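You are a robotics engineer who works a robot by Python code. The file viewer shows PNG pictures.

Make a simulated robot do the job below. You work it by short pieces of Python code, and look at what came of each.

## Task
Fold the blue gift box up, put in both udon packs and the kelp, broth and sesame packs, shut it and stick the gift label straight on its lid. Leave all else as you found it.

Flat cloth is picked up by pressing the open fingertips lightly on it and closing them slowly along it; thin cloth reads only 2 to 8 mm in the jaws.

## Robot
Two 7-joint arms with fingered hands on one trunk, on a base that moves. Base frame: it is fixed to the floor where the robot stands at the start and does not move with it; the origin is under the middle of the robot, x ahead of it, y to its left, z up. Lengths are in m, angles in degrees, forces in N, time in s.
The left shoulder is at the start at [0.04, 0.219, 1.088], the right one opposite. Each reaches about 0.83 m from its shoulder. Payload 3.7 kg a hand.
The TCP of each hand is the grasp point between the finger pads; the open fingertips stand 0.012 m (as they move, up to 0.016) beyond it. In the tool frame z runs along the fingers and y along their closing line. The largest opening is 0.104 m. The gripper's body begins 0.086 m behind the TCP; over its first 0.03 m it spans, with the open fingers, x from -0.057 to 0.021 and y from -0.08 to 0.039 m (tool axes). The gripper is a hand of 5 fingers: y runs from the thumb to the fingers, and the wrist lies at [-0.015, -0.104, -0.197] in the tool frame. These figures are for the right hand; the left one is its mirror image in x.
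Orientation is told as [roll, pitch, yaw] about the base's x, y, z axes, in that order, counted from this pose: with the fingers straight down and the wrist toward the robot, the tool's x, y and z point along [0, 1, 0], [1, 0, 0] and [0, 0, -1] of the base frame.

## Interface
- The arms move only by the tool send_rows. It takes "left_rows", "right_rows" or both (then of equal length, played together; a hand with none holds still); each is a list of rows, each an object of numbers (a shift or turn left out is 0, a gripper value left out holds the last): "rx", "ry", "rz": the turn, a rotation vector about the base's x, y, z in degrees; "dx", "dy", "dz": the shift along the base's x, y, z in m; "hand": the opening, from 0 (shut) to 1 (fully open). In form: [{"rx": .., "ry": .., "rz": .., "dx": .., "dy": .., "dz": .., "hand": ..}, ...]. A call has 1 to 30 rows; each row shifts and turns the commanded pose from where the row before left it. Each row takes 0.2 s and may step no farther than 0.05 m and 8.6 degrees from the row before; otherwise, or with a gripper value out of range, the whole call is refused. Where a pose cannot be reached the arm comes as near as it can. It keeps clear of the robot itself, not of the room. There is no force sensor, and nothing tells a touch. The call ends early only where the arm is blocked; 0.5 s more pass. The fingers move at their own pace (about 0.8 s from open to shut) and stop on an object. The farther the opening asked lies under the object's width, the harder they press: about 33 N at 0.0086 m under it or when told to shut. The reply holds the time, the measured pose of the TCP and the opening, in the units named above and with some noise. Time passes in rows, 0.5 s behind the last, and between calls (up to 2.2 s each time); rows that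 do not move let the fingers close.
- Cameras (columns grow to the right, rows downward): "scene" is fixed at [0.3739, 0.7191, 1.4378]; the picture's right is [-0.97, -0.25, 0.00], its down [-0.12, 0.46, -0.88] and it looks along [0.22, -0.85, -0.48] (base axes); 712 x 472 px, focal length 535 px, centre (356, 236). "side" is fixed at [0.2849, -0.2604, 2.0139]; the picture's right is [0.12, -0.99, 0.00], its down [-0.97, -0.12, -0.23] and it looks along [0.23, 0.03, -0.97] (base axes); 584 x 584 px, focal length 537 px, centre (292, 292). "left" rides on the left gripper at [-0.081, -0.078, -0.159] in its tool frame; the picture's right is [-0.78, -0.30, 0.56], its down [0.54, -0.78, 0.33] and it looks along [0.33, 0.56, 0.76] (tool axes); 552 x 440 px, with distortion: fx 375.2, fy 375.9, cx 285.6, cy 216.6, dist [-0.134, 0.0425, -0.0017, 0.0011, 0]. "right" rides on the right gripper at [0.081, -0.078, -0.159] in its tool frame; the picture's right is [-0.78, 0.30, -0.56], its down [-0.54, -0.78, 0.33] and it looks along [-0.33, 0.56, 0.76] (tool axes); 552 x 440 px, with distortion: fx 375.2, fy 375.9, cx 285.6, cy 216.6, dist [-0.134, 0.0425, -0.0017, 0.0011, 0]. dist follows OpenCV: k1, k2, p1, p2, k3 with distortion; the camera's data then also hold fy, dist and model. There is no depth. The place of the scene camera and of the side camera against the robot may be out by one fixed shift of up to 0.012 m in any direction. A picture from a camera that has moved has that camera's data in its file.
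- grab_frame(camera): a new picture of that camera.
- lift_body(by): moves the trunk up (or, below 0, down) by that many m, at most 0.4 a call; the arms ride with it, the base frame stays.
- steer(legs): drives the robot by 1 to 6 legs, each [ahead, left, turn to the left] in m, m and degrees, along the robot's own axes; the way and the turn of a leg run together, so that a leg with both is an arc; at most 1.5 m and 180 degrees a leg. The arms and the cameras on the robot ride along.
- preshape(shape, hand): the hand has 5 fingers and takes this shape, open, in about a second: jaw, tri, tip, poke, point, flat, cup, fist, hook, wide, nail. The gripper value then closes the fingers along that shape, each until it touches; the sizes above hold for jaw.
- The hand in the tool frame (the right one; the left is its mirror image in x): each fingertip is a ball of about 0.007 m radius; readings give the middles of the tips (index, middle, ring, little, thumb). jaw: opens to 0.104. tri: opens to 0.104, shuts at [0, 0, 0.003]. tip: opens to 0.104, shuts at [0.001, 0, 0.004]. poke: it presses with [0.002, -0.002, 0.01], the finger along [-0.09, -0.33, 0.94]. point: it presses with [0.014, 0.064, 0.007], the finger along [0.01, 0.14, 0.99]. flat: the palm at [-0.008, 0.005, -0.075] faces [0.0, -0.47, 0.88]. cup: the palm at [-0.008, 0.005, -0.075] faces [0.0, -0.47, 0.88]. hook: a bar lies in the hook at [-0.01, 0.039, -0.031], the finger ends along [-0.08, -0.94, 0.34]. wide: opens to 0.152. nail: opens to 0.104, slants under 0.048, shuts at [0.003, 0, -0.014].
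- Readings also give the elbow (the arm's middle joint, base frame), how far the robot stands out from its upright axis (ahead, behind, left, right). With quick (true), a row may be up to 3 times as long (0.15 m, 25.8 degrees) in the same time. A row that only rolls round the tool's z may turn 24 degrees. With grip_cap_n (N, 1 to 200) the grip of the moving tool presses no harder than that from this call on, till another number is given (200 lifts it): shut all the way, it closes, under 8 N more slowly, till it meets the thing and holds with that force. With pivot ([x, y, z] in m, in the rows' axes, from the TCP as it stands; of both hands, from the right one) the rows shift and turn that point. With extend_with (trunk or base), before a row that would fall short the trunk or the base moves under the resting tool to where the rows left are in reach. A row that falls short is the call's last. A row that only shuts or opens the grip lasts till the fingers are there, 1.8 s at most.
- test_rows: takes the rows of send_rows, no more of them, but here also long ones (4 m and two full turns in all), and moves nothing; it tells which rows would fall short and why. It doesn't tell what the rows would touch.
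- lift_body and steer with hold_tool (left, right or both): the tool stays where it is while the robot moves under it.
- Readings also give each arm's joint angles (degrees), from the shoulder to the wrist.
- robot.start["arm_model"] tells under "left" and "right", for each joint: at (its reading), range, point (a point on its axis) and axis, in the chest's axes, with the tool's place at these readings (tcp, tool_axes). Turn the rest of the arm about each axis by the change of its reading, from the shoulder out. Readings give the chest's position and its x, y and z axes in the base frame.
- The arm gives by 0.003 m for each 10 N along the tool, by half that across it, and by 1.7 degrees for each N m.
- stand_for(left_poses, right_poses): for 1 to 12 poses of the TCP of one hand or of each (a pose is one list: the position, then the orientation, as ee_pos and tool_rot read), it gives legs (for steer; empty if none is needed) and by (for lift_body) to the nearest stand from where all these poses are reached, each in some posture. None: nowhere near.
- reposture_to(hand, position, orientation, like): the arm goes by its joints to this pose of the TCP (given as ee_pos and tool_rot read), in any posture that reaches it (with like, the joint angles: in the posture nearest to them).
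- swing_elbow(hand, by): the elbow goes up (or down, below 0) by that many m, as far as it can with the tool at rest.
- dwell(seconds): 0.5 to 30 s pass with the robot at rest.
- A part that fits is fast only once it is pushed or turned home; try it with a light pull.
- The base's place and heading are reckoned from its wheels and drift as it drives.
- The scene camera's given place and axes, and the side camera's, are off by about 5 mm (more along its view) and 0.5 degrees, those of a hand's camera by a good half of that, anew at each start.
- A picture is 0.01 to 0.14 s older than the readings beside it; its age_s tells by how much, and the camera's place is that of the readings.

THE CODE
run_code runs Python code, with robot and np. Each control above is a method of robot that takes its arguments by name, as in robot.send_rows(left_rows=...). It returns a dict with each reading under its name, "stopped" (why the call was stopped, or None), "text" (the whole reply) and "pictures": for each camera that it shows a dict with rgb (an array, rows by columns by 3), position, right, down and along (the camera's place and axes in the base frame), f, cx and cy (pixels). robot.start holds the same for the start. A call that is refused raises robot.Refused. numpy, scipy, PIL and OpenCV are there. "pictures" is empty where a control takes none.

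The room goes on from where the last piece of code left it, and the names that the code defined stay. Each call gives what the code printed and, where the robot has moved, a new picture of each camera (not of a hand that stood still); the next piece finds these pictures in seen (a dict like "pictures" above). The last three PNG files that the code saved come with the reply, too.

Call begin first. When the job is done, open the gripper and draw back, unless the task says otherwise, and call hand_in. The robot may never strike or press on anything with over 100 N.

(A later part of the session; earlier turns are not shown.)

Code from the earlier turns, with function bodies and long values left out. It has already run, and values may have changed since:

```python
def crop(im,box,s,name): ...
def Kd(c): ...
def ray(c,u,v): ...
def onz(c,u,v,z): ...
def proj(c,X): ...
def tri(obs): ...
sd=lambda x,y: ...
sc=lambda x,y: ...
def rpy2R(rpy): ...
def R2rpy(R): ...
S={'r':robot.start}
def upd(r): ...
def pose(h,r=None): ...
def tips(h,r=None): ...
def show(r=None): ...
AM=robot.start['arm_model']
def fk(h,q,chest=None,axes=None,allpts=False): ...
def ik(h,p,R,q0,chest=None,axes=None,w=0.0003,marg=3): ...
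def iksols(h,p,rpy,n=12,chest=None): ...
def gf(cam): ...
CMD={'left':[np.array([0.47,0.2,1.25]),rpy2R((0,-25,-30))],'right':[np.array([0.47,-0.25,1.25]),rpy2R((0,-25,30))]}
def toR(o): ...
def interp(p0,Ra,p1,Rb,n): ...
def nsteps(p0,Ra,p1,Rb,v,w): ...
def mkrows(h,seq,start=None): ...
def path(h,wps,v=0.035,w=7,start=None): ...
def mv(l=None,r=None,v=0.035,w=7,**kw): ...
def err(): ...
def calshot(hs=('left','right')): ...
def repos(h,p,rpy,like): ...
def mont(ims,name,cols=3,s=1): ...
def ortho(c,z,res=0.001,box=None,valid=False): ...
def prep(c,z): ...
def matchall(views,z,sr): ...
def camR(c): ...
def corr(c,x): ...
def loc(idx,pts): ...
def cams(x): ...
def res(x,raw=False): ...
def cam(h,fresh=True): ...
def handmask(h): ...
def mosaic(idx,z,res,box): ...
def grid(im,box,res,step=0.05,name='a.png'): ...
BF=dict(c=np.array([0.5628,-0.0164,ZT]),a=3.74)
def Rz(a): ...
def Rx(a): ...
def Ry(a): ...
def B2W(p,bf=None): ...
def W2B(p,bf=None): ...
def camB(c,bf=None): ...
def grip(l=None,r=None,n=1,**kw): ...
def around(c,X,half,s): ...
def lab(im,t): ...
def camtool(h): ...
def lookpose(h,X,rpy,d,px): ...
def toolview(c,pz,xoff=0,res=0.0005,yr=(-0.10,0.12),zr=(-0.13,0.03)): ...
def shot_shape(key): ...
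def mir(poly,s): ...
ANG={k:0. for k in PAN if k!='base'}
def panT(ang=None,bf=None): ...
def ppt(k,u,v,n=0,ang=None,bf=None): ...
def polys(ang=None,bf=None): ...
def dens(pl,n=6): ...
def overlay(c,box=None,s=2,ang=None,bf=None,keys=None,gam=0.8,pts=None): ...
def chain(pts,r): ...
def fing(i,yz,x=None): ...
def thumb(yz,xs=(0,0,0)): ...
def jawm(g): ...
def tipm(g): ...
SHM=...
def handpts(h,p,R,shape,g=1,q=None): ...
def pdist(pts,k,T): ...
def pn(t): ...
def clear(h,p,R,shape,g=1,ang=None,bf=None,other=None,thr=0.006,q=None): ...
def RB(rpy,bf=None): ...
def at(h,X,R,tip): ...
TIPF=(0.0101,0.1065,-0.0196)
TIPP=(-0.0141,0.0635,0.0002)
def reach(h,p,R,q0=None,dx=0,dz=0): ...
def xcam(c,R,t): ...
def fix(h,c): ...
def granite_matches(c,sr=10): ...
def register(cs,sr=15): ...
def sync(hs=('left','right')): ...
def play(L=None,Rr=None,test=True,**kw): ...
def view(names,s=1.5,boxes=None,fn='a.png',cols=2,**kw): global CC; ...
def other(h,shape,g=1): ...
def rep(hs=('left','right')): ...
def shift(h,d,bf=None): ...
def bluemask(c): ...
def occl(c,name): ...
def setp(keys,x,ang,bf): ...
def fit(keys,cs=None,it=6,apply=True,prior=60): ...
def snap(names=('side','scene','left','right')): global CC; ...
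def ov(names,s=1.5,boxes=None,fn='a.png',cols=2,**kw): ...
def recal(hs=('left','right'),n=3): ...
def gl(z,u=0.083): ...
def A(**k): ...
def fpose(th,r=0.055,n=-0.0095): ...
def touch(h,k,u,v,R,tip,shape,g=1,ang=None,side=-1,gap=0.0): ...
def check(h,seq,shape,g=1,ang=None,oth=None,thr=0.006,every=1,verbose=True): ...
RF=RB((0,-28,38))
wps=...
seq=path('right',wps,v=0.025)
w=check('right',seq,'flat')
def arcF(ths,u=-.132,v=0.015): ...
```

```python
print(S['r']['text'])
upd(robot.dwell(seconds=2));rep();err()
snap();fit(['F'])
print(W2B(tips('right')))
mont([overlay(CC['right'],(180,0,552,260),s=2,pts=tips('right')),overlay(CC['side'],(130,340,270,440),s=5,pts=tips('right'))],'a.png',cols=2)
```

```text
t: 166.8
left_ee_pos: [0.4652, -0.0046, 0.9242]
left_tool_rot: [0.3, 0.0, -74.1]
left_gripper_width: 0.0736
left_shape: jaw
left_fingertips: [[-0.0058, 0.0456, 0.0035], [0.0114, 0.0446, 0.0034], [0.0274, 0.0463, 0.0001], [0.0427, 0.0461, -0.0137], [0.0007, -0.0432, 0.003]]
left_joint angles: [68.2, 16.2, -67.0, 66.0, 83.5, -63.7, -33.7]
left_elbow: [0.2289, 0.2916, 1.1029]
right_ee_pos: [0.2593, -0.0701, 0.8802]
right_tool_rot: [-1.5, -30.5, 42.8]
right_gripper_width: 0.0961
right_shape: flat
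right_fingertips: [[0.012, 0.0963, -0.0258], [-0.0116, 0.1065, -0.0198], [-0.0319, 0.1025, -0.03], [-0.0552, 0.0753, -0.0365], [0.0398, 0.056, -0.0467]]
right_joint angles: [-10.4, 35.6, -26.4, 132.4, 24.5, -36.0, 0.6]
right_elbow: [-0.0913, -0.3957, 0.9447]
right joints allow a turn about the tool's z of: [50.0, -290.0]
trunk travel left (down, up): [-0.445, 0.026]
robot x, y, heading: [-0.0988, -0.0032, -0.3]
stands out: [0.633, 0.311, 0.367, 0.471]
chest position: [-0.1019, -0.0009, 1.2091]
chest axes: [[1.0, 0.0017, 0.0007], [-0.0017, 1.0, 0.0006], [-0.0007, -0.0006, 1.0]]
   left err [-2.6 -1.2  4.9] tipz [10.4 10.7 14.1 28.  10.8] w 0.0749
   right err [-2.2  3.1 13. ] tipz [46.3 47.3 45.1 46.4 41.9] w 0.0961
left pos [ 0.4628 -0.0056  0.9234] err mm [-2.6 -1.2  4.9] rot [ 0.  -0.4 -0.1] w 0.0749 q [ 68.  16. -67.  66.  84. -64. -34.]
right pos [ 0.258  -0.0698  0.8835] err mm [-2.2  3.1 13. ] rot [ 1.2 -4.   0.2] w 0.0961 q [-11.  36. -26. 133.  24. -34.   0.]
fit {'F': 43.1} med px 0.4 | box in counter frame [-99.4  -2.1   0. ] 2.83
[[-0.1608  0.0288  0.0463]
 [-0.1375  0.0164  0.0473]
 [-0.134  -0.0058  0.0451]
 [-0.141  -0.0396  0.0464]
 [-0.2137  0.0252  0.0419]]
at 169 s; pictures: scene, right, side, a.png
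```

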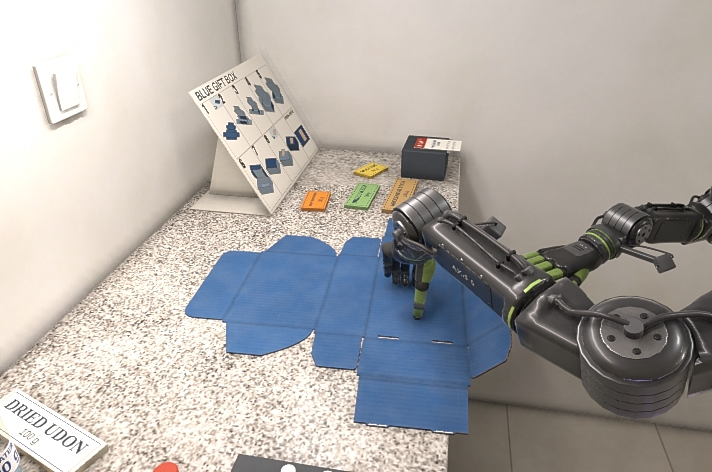

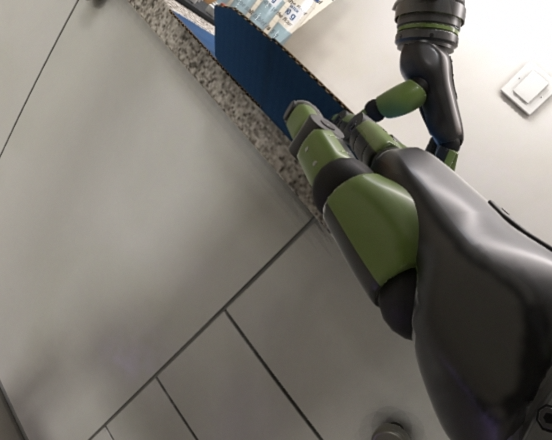

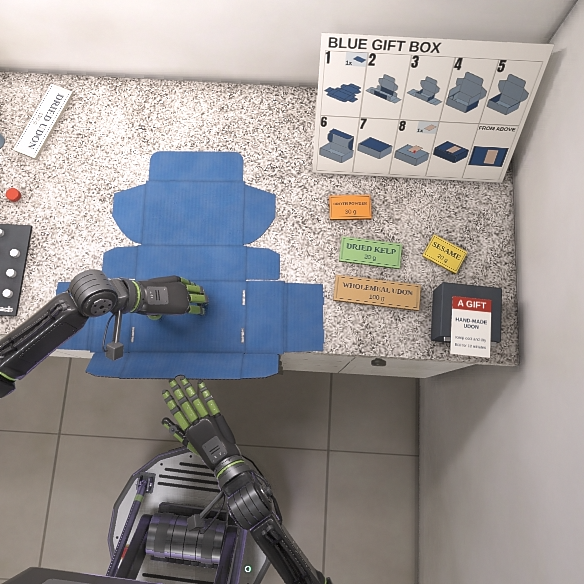

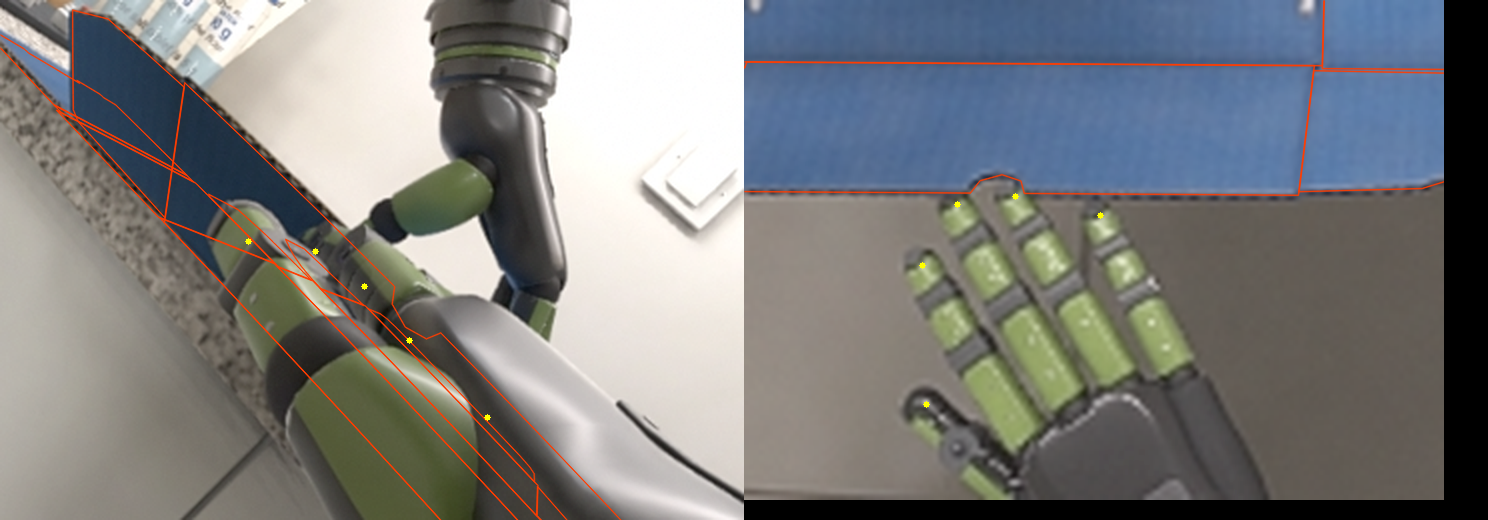

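```python
mv(r=[shift('right',(-0.004,0,0.018)),shift('right',(-0.03,-0.01,0.022))],v=0.008);rep()
snap();fit(['F']);upd(robot.dwell(seconds=5));snap();fit(['F'])
```

```text
left err [-0.5 -1.4  4.6] tipz [10.2 10.4 13.6 27.5 10.8] w 0.0748
   right err [-0.7  2.5  1.7] tipz [52.8 46.  51.3 52.4 52.2] w 0.0961
fit {'F': 48.6} med px 0.44 | box in counter frame [-99.4  -2.1   0. ] 2.83
fit {'F': 48.6} med px 0.43 | box in counter frame [-99.4  -2.1   0. ] 2.83
at 176 s; pictures: scene, right, side
```

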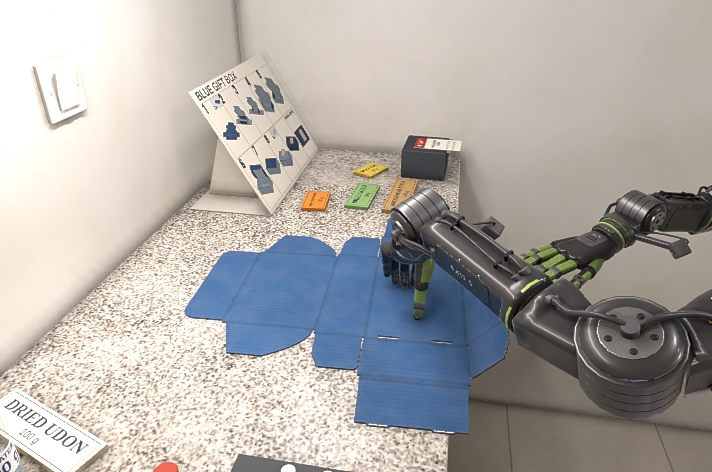

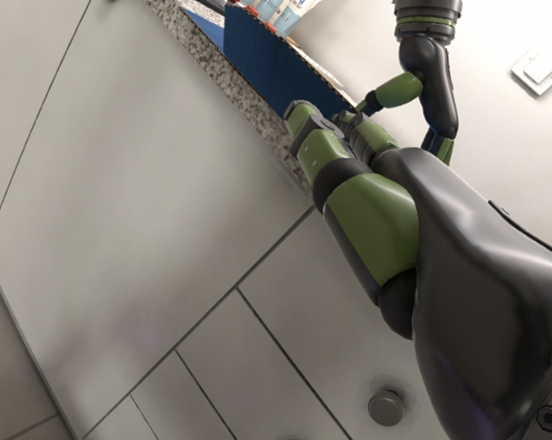

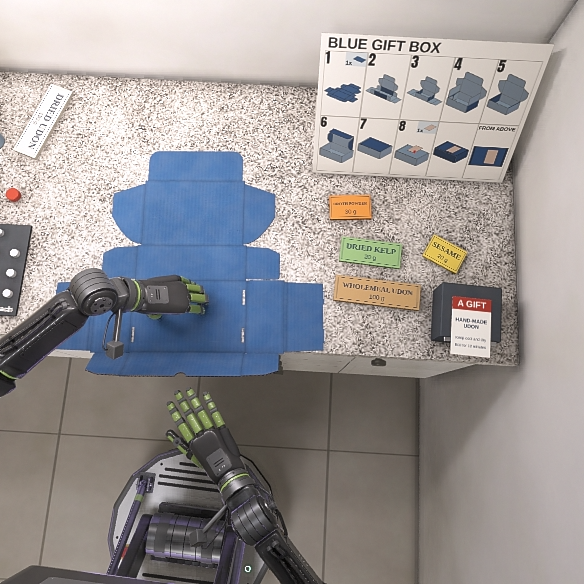

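```python
mv(l=shift('left',(0,0,0.02)),v=0.012)
hold=(B2W((0.035,0.01,0.0075)),RB((0,0,-82)))
print(reach('left',*hold)[:2])
mv(l=(hold[0]+[0,0,0.02],hold[1]));mv(l=hold,v=0.008);rep()
def arcF(ths,u=-.129,v=0.02): return [touch('right','F',u,v,RB((0,np.interp(t,[60,125],[-25,-5]),33)),TIPF,'flat',ang=A(F=t)) for t in ths]
ths=list(range(40,126,5));wp=arcF(ths)
print(check('right',wp,'flat',ang=[A(F=t) for t in ths]),clear('left',*hold,'jaw',.75,ang=A(F=135)))
mv(r=(wp[0][0]+Rz(BF['a'])@[-0.015,0,0],wp[0][1]),v=0.012)
play(Rr=path('right',wp,v=0.012));rep()
ANG['F']=118;snap();fit(['x','y','a','F']);ov(['left','scene'],s=1.2)
mv(r=[shift('right',(-0.03,0,0.012)),shift('right',(-0.07,0,0.005))],v=0.012);rep()
ANG['F']=80;snap();fit(['x','y','a','F'])
```

```text
(array([ 67.6972,   8.4181, -59.5909,  51.276 ,  80.8135, -67.4481, -44.0159]), np.float64(2.95011811756598e-06))
   left err [-0.6 -0.7  7.4] tipz [10.4 12.7 15.1 28.9 12. ] w 0.077
   right err [-0.1  0.4  1.6] tipz [52.7 45.9 51.2 52.3 52.1] w 0.0961
right n 18 ik err 0.0 q end [ 25.  24. -31. 125.  34. -86.   9.] {'F': (-0.0, 'r2', 0)}
{'F': (-0.0, 'r2', 0)} {'base': (-5.5, 'm2'), 'B': (2.7, 'r2'), 'table': (-4.0, 'm2')}
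   left err [0.9 0.9 8.9] tipz [12.3 11.7 17.  30.9 13. ] w 0.0808
   right err [-0.4  3.1  4. ] tipz [59.  48.5 56.1 67.8 75.7] w 0.0961
fit {'x': 0.6, 'y': -0.2, 'a': 0.2, 'F': 97.4} med px 0.42 | box in counter frame [-98.8  -2.4   0. ] 3.04
   left err [0.9 0.4 8.4] tipz [11.6 12.7 16.3 30.1 12.8] w 0.0796
   right err [1.4 1.5 0.2] tipz [59.6 49.  59.7 68.3 76.7] w 0.0961
fit {'x': -0.4, 'y': 0.1, 'a': -0.0, 'F': 82.0} med px 0.4 | box in counter frame [-99.1  -2.2   0. ] 3.03
at 186 s; pictures: scene, right, left, side, a.png
```

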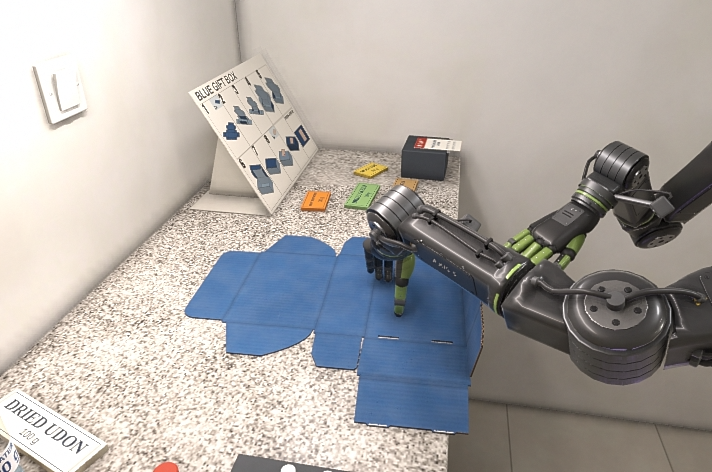

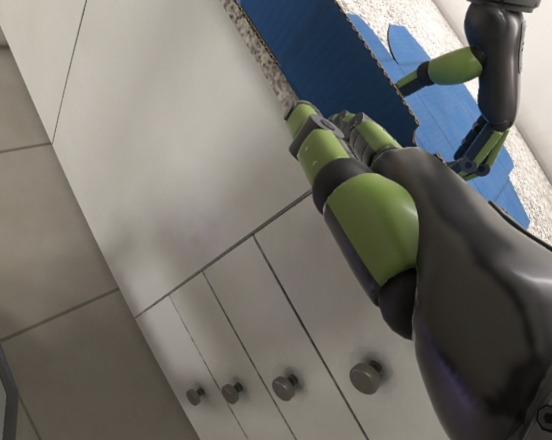

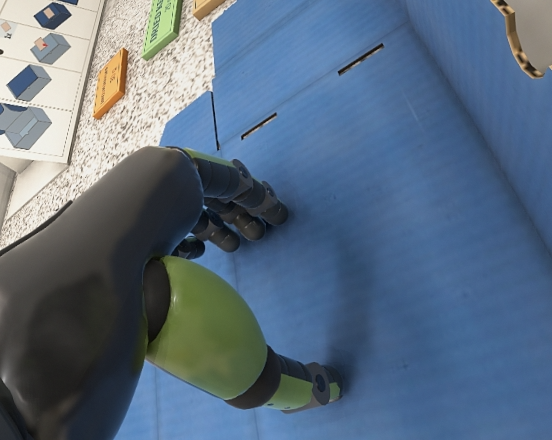

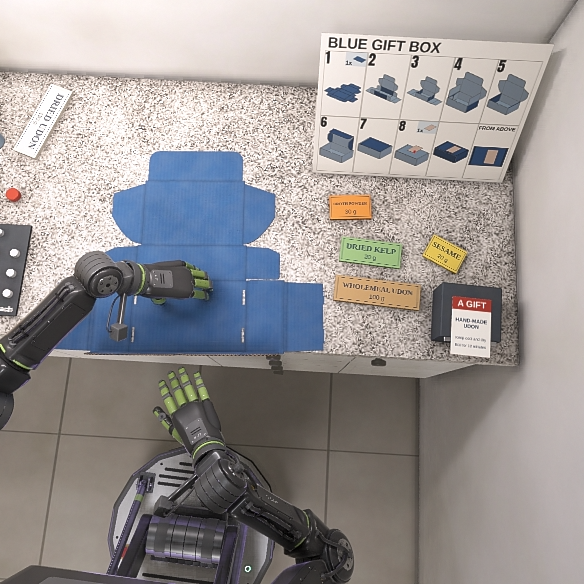

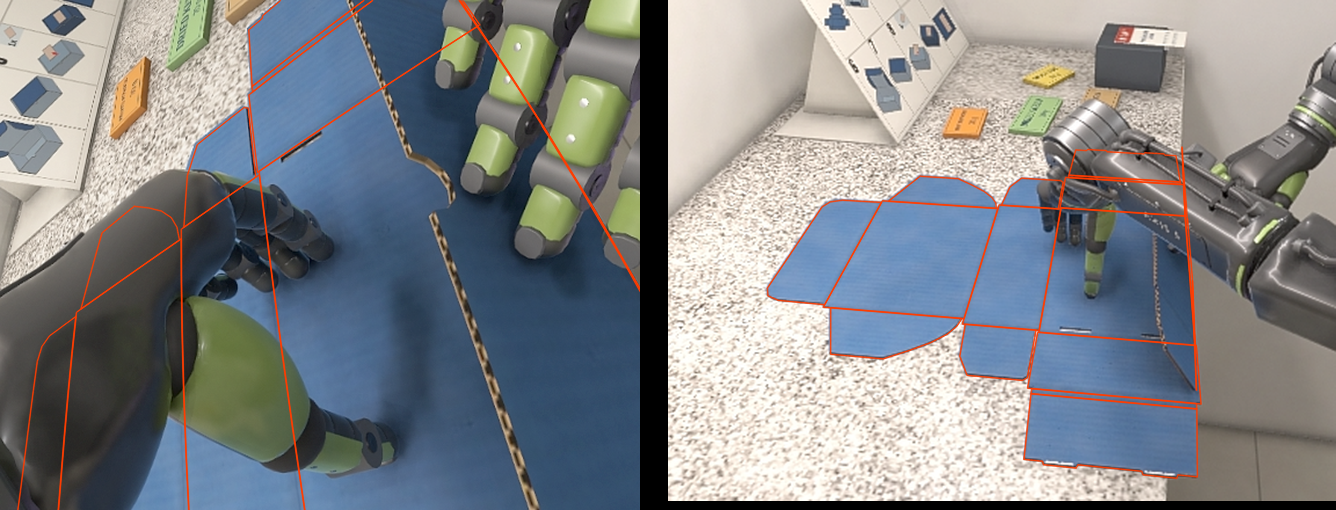

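```python
ths=list(range(80,131,5))+[132];wp=arcF(ths)
play(Rr=path('right',wp,v=0.012));rep()
mv(r=[shift('right',(-0.03,0,0.016)),shift('right',(-0.075,0,0.01))],v=0.012);rep()
ANG['F']=87;snap();fit(['x','y','a','F']);ov(['right','scene'],s=1.2)
```

```text
left err [-0.4 -0.8  7.4] tipz [10.7 11.8 15.3 29.2 11. ] w 0.0766
   right err [-0.3  2.4  0.9] tipz [52.4 41.9 50.3 61.4 69. ] w 0.0961
   left err [-0.4 -1.   7.4] tipz [10.8 11.9 15.4 29.2 12.1] w 0.0791
   right err [-1.3  1.2  1. ] tipz [61.7 55.8 60.6 70.6 78.8] w 0.0961
fit {'x': 0.0, 'y': 0.1, 'a': -0.0, 'F': 82.1} med px 0.48 | box in counter frame [-99.1  -2.1   0. ] 2.98
at 192 s; pictures: scene, side, a.png
```

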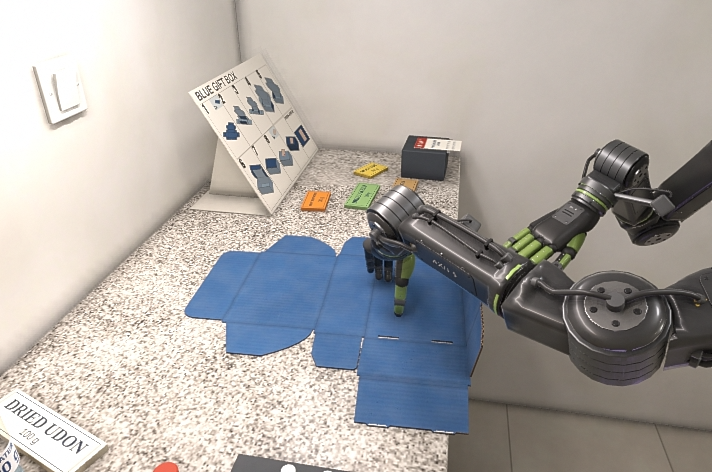

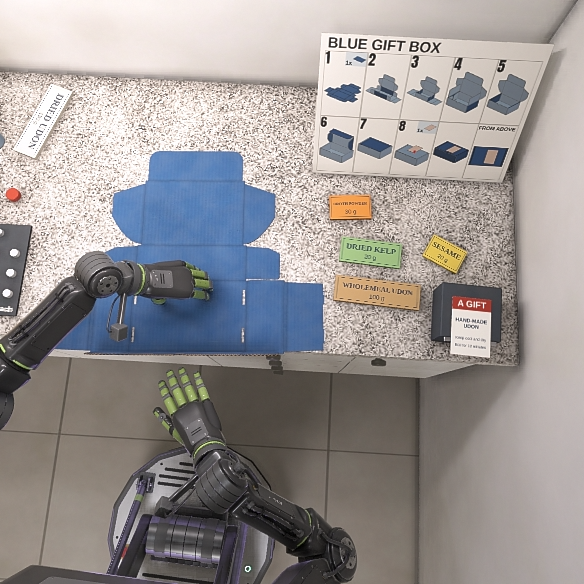

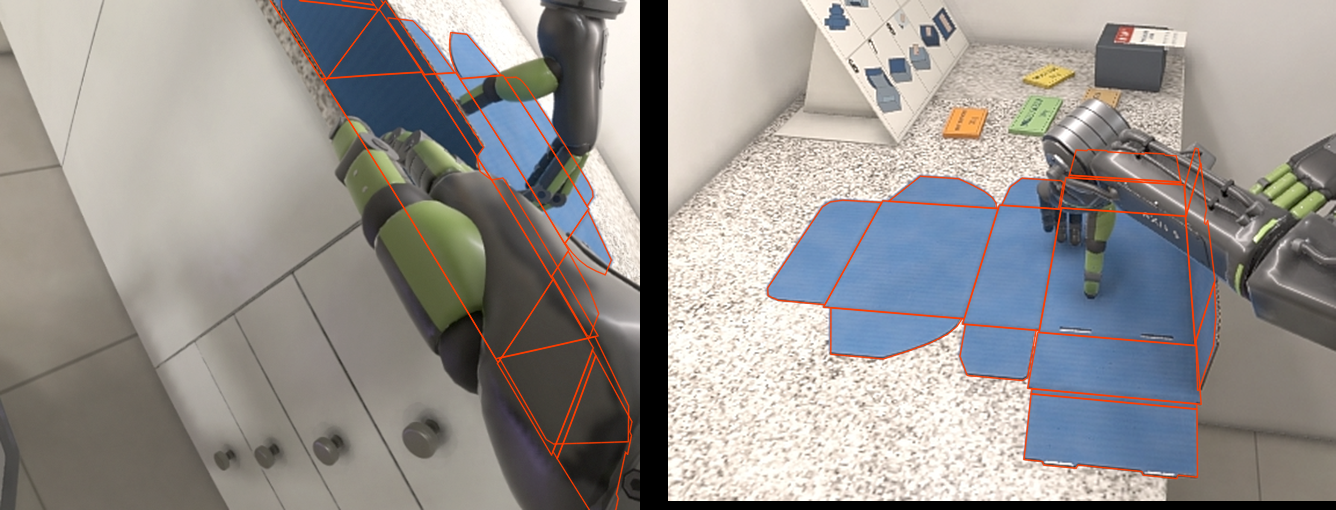

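```python
ths=list(range(80,146,5));wp=arcF(ths,u=-.132)
print(check('right',wp,'flat',ang=[A(F=t) for t in ths]))
play(Rr=path('right',wp,v=0.012));rep();snap();C1=CC
ims=[]
for n,bx,s_ in(('scene',(370,280,490,410),4),('left',(200,0,552,440),1.2)):
    ims.append(overlay(C1[n],bx,s=s_,ang=A(F=135),keys=['F','eFl','eFr']))
mont(ims,'a.png',cols=2)
mv(r=[shift('right',(-0.02,0,0.022)),shift('right',(-0.06,0,0.026)),shift('right',(-0.09,0,0.02))],v=0.012);rep()
ANG['F']=87;snap();fit(['x','y','a','F'])
```

```text
right n 14 ik err 0.0 q end [ 26.  25. -32. 121.  35. -83.   9.] {'F': (0.0, 'r2', 0)}
{'F': (0.0, 'r2', 0)}
   left err [-0.7 -0.9  7.4] tipz [10.8 11.6 15.6 29.5 12.2] w 0.0796
   right err [-1.7  2.7  1.1] tipz [47.9 43.5 49.9 56.6 63.9] w 0.0961
   left err [ 0.5 -0.8  6.4] tipz [ 9.6 10.  14.3 28.1  9.2] w 0.0812
   right err [1.1 1.3 0.4] tipz [65.4 56.4 64.4 74.2 82.4] w 0.0961
fit {'x': 1.8, 'y': -0.0, 'a': -0.3, 'F': 91.9} med px 0.4 | box in counter frame [-97.3  -2.3   0. ] 2.69
at 198 s; pictures: scene, right, side, a.png
```

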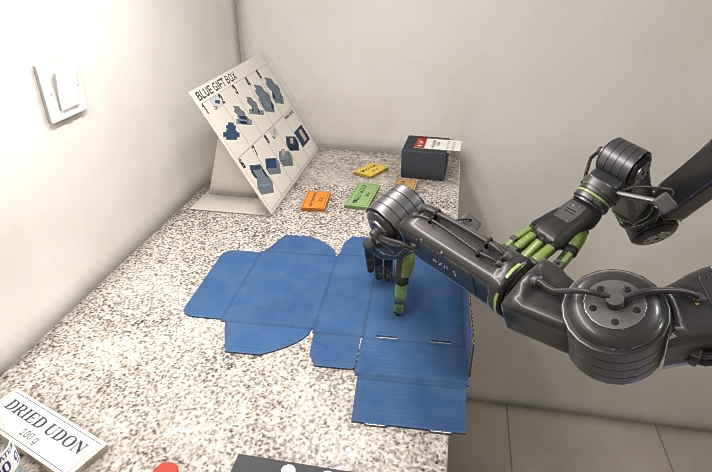

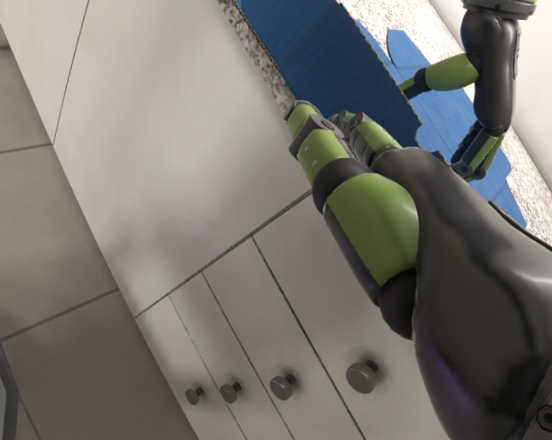

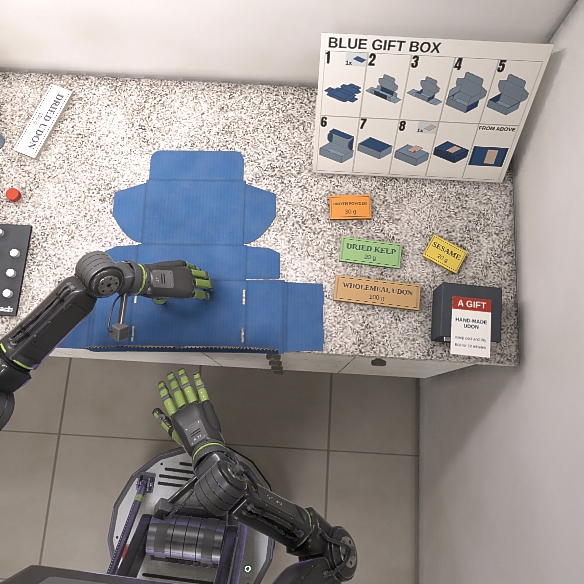

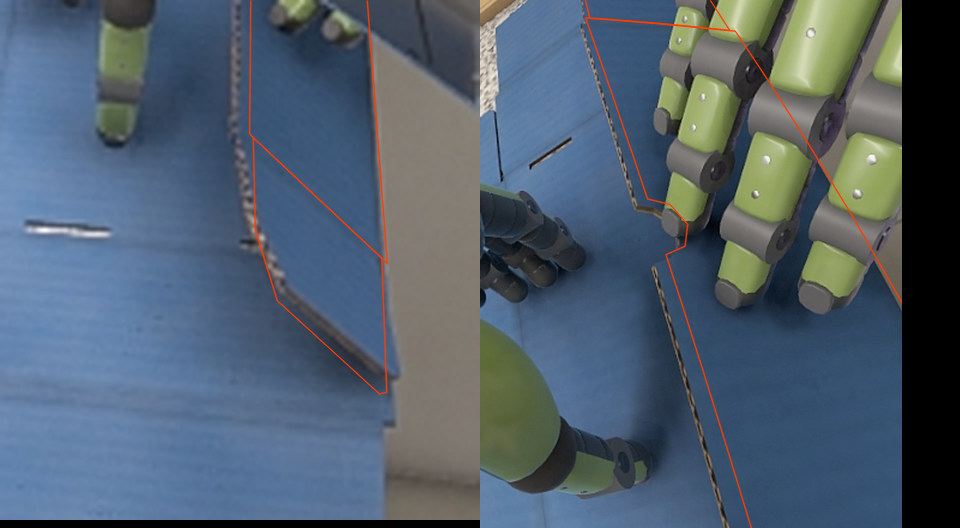

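```python
mv(r=at('right',B2W((-0.135,-0.17,0.075)),RB((0,-15,35)),TIPF),v=0.025)
upd(robot.preshape(shape='point',hand='right'))
def earF(h,ths,r=0.056,zz=0.04,pit=-30,y0=25,y1=92):
    s=1 if h=='left' else -1;k='eF'+h[0]
    return [touch(h,k,-.0768-zz,s*(.1172+r),RB((0,pit,-s*np.interp(t,[0,110],[y0,y1]))),TIPP,'point',ang=A(**{k:t})) for t in ths]
ths=list(range(0,141,7));wp=earF('right',ths)
check('right',wp,'point',ang=[A(eFr=t) for t in ths],thr=0.012)
print([tuple((W2B(p+R@(np.array(TIPP)*[-1,1,1]))*1000).round()) for p,R in wp[::4]])
pre=(wp[0][0]+Rz(BF['a'])@[-0.015,0,0],wp[0][1]);check('right',path('right',[pre]),'point',thr=0.012)
```

```text
right n 21 ik err 0.0097 q end [  63.   16.  -23.   22.   93. -101. -102.] {'eFr': (0.0, 'i2', 0)}
[(np.float64(-84.0), np.float64(-173.0), np.float64(41.0)), (np.float64(-57.0), np.float64(-171.0), np.float64(40.0)), (np.float64(-34.0), np.float64(-156.0), np.float64(39.0)), (np.float64(-21.0), np.float64(-132.0), np.float64(39.0)), (np.float64(-20.0), np.float64(-105.0), np.float64(39.0)), (np.float64(-33.0), np.float64(-80.0), np.float64(39.0))]
right n 3 ik err 0.0 q end [-10.  40.   6. 121.  64. -42. -22.] {}
at 201 s; pictures: scene, right, side
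```

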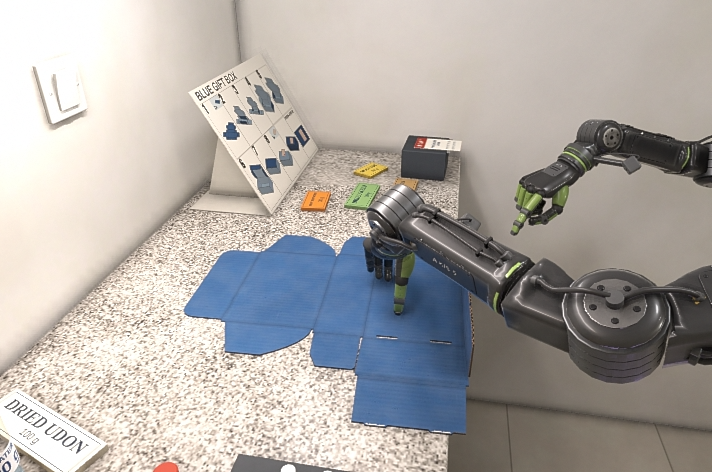

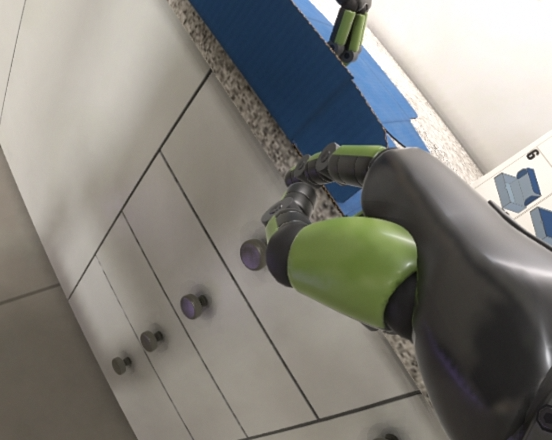

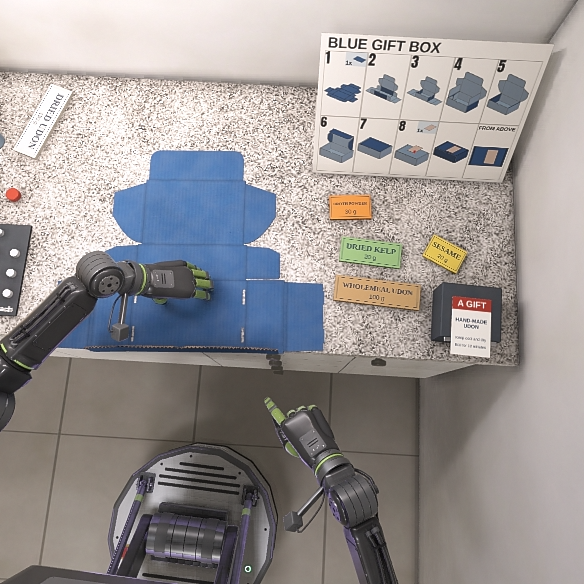

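```python
ths=list(range(0,141,7));wp=earF('right',ths,pit=-22,y1=78,zz=0.045)
w=check('right',wp,'point',ang=[A(eFr=t) for t in ths],thr=0.012)
print(clear('right',*wp[-1],'point',ang=A(eFr=140),thr=0.012))
pre=(wp[0][0]+Rz(BF['a'])@[-0.015,0,0],wp[0][1])
mv(r=pre,v=0.02)
play(Rr=path('right',wp,v=0.012));rep();snap();C1=CC
ims=[]
for n,bx,s_ in(('side',(180,280,330,380),4),('left',(200,0,552,300),1.5)):
    ims.append(overlay(C1[n],bx,s=s_,ang=A(eFr=138),keys=['F','eFr']))
mont(ims,'a.png',cols=2)
mv(r=[shift('right',(0.012,-0.03,0.0)),shift('right',(0.012,-0.075,0.0))],v=0.012);rep()
ANG['eFr']=88;snap();fit(['x','y','a','F','eFr']);ov(['side','left'],s=1.2,fn='b.png')
```

```text
right n 21 ik err 0.0 q end [ 46.  26. -21.  63.  92. -88. -73.] {'eFr': (-0.0, 'i2', 0)}
{'eFr': (-0.0, 'i2')}
   left err [0.9 0.2 7.5] tipz [10.8 11.7 15.6 29.4 12. ] w 0.0773
   right err [ 2.5 -0.8  3.5] tipz [46.9 74.  79.6 81.3 61.5] w 0.0959
   left err [0.9 0.2 7.9] tipz [11.2 12.  15.9 29.7 10.6] w 0.0811
   right err [0.6 0.2 0.9] tipz [47.3 71.4 76.  78.4 59.1] w 0.0
fit {'x': 11.9, 'y': 4.3, 'a': 4.7, 'F': 102.3, 'eFr': 88.0} med px 0.44 | box in counter frame [-85.1   1.2   0. ] 7.37
at 209 s; pictures: scene, right, side, a.png, b.png
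```

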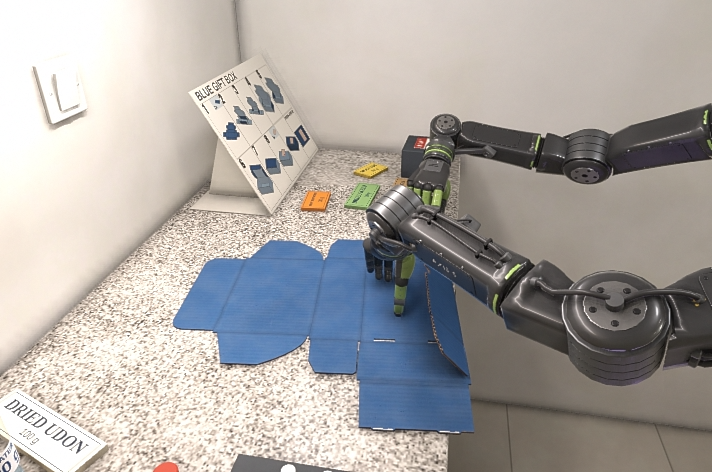

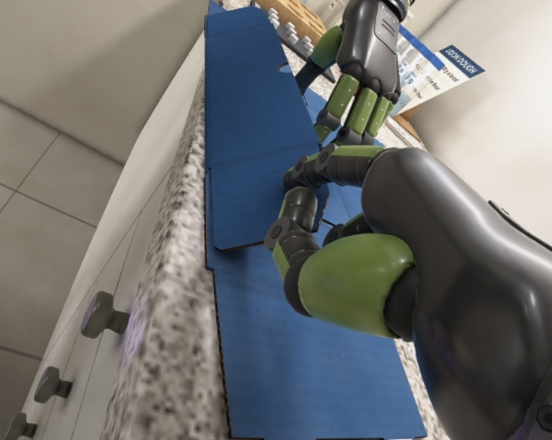

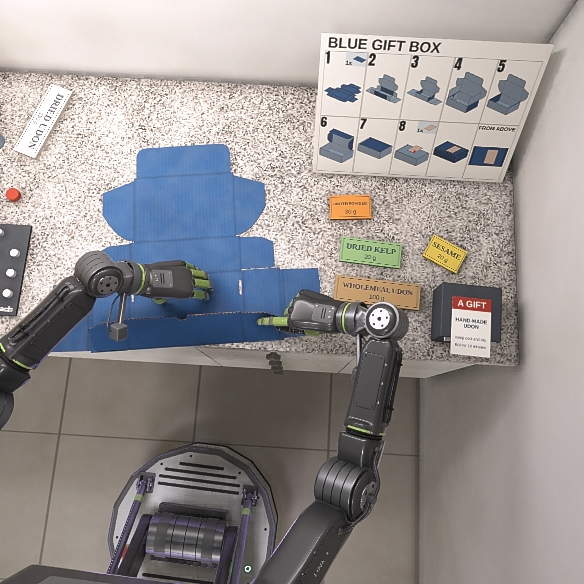

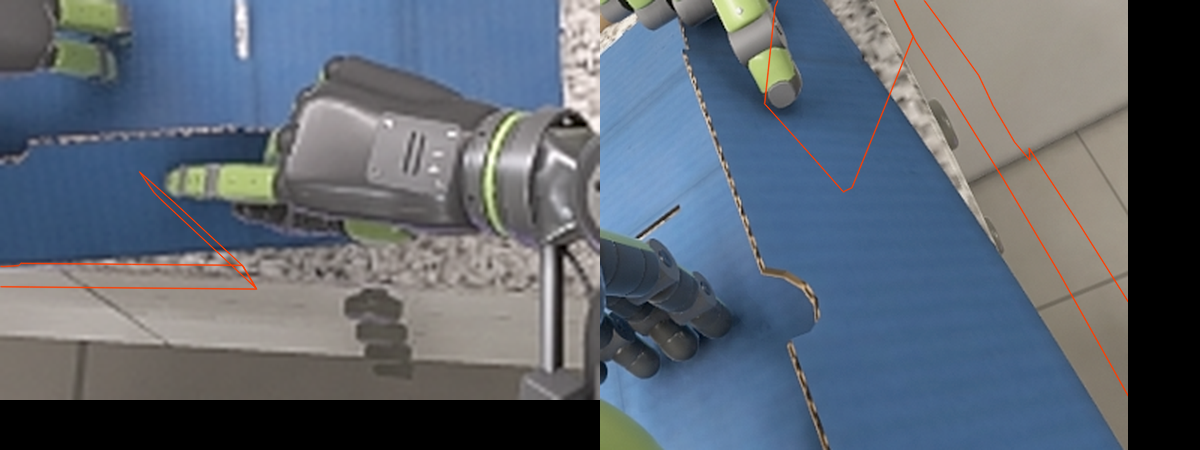

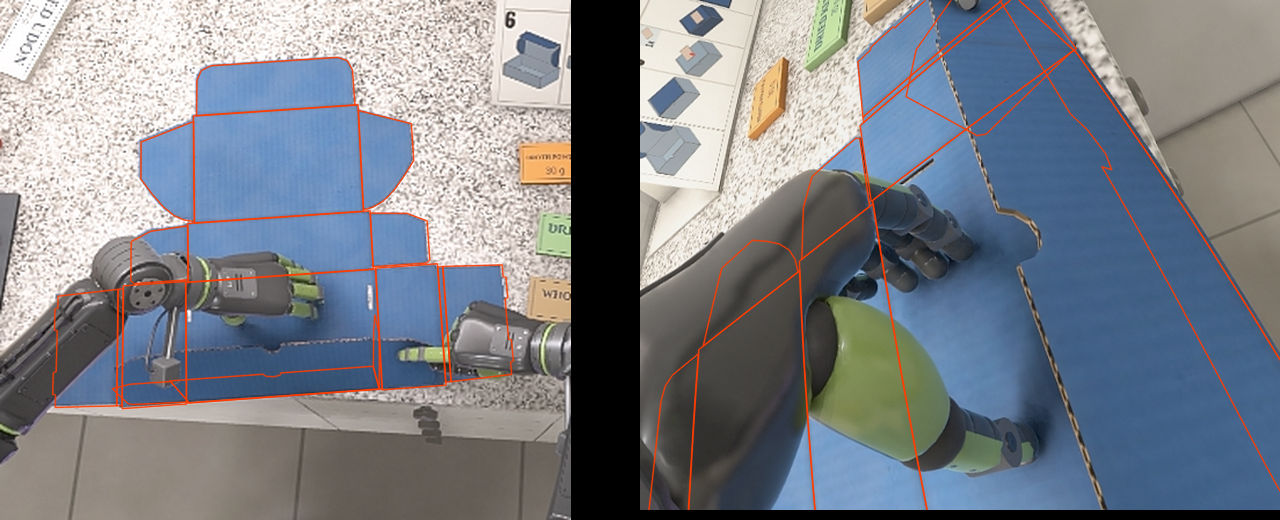

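```python
mv(r=[shift('right',(-0.02,0,0.03)),shift('right',(-0.06,-0.01,0.045))],v=0.012);rep()
def tanmask(c):
    f=c['rgb'].astype(np.float32);g=f.mean(2)
    return ((f[:,:,0]-f[:,:,2])>0.12*g+4)
ANG['F']=95;ANG['eFr']=0;snap();fit(['x','y','a','F','eFr','eFl']);ov(['side','scene','left','right'],s=1.2)
```

```text
left err [0.5 0.  7.5] tipz [10.7 11.5 15.4 29.2 11.6] w 0.0785
   right err [0.2 1.  1.5] tipz [ 91.4 117.2 121.8 124.3 104.5] w 0.0961
fit {'x': 0.1, 'y': 0.6, 'a': -0.1, 'F': 105.6, 'eFr': -4.7, 'eFl': -0.9} med px 0.5 | box in counter frame [-85.    1.8   0. ] 7.27
at 211 s; pictures: scene, right, side, a.png
```

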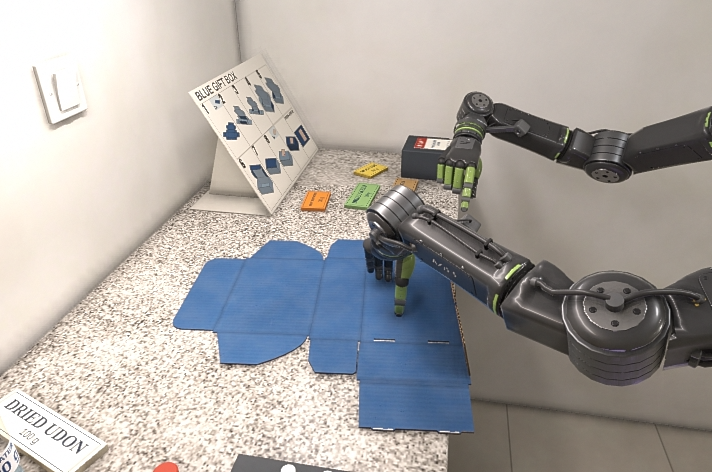

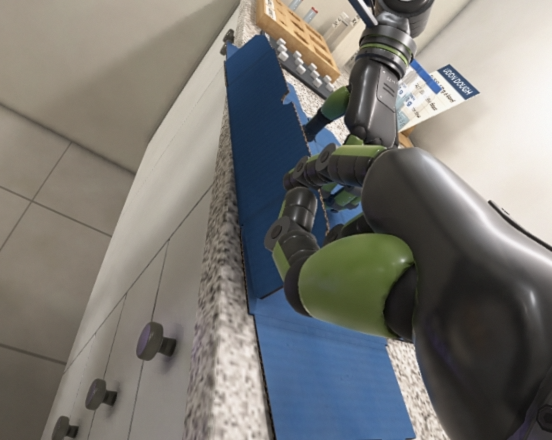

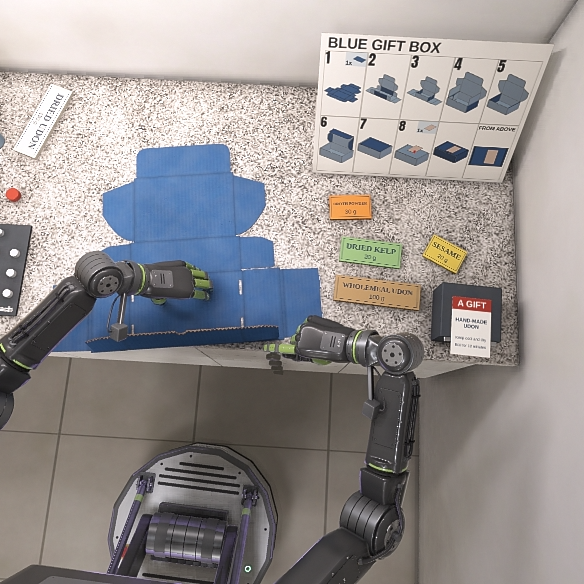

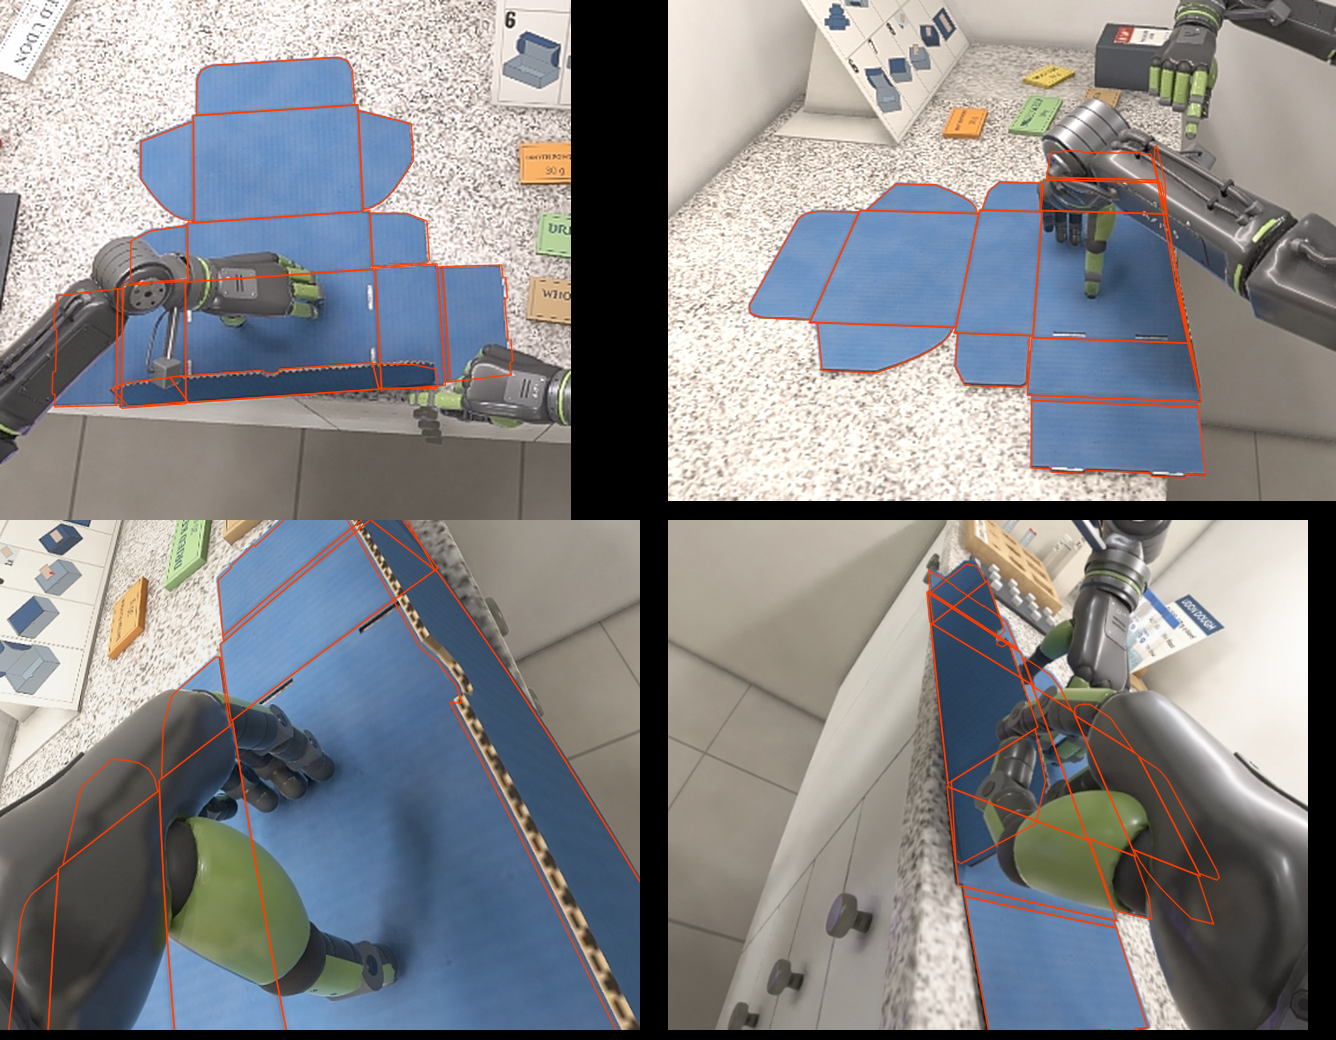

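```python
TH=0.0022
ANG.update(F=104,eFr=0,eFl=0)
mv(l=[shift('left',(0.01,0,0.03)),shift('left',(0.02,0.08,0.11))],v=0.02)
upd(robot.preshape(shape='jaw',hand='right'))
mv(l=at('left',B2W((0.12,0.22,0.10)),RB((0,-10,-55)),TIPF))
upd(robot.preshape(shape='flat',hand='left'))
recal()
snap();fit(['x','y','a'])
pin=(ppt('F',-.0768-0.052,-0.035),RB((0,8,0)))
print(reach('right',*pin)[:2],clear('right',*pin,'jaw',0.45,thr=0.02))
seq=path('right',[(CMD['right'][0]+[0,0,0.04],None,0.45),(pin[0]+[0.008,0,0.07],pin[1]),pin],v=0.02)
check('right',seq,'jaw',0.45,thr=0.02)
# planned tilted state
def tilted(dz,du=0.0,bf=None):
    bf=dict(bf or BF);far=B2W((0.375+du,0,0),bf);ph=np.degrees(np.arcsin(dz/0.452))
    bf['p']=ph;bf['c']=far-Rz(bf['a'])@Ry(ph)@[0.375,0,0];return bf
bt=tilted(0.085,-0.035)
for yaw in(-60,-70):
    p,R=at('left',B2W((0.222-0.035,0.155,0.0105)),RB((0,-14,yaw)),TIPF);q,e,j=reach('left',p,R)
    print(yaw,q.round(0),e,clear('left',p,R,'flat',bf=bt,thr=0.02),j[5],j[3])
```

```text
fit {'x': 0.5, 'y': 1.0, 'a': -0.1} med px 0.46 | box in counter frame [-84.5   2.8   0. ] 7.19
(array([ 62.36  ,  24.5381, -59.4332,  98.841 ,  44.0012, -91.2249,  47.9418]), np.float64(5.881276208620453e-07)) {'F': (19.2, 'l2')}
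right n 18 ik err 0.0 q end [ 55.  20. -49.  99.  36. -97.  41.] {'F': (18.7, 'i2', 15)}
-60 [ 54.  29. -38.  48.  87. -57. -57.] 4.252096847817054e-06 {'eBl': (4.9, 'th1'), 'Il': (6.7, 'cam'), 'Dl': (-0.0, 'm1'), 'table': (3.0, 'm2')} [0.471  0.3607 1.0413] [0.1778 0.3663 1.0523]
-70 [ 71.  18. -46.   8. 103. -68. -89.] 0.0004978667322929844 {'eBl': (14.8, 'th2'), 'Dl': (-1.0, 'm1'), 'table': (3.0, 'm2')} [0.5058 0.3852 1.0414] [0.2341 0.3067 1.1197]
at 220 s; pictures: scene, left, side
```

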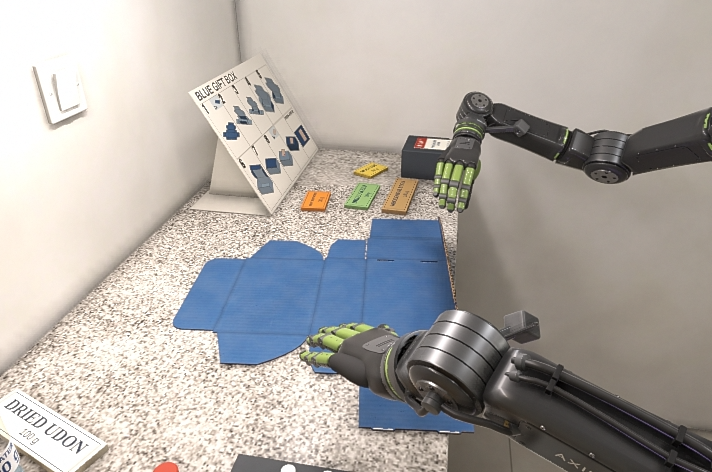

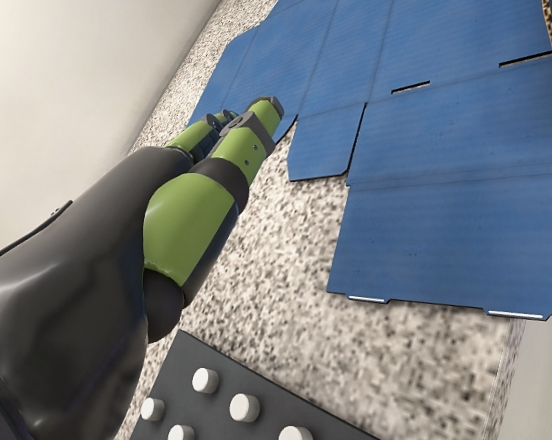

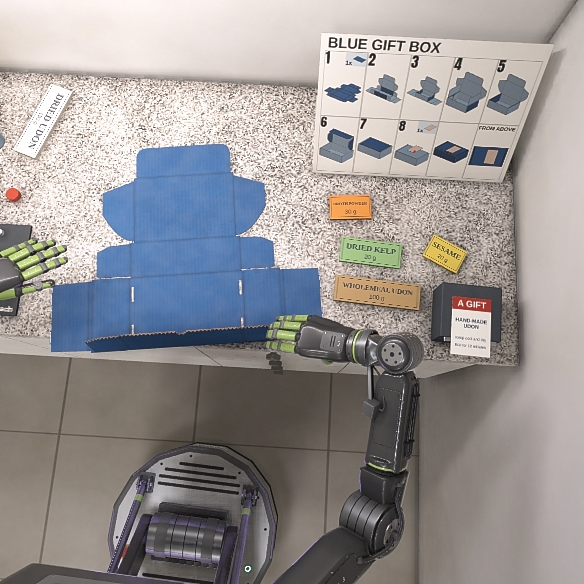

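```python
play(Rr=seq);rep()
grip(r=0.0,grip_cap_n=15);rep();print(S['r']['right_fingertips'])
snap();fit(['x','y','a'])
```

```text
left err [ 0.2  0.  -1.9] tipz [103.3  99.  102.6 108.1 117.4] w 0.0
   right err [1.8 0.5 1.4] tipz [45.1 45.4 47.7 60.7 54.5] w 0.0468
   left err [ 0.3  0.  -1.8] tipz [103.4  99.1 102.7 108.2 117.5] w 0.0
   right err [1.7 0.4 1.2] tipz [48.6 48.3 51.9 62.9 51.2] w 0.002
[[0.006, 0.0047, 0.0036], [-0.0112, 0.0065, 0.0037], [-0.0282, 0.0055, 0.0002], [-0.0432, 0.0046, -0.0108], [0.0002, -0.0102, 0.003]]
fit {'x': 3.5, 'y': -0.6, 'a': -1.2} med px 0.74 | box in counter frame [-81.   2.   0.] 5.97
at 229 s; pictures: scene, right, side
```

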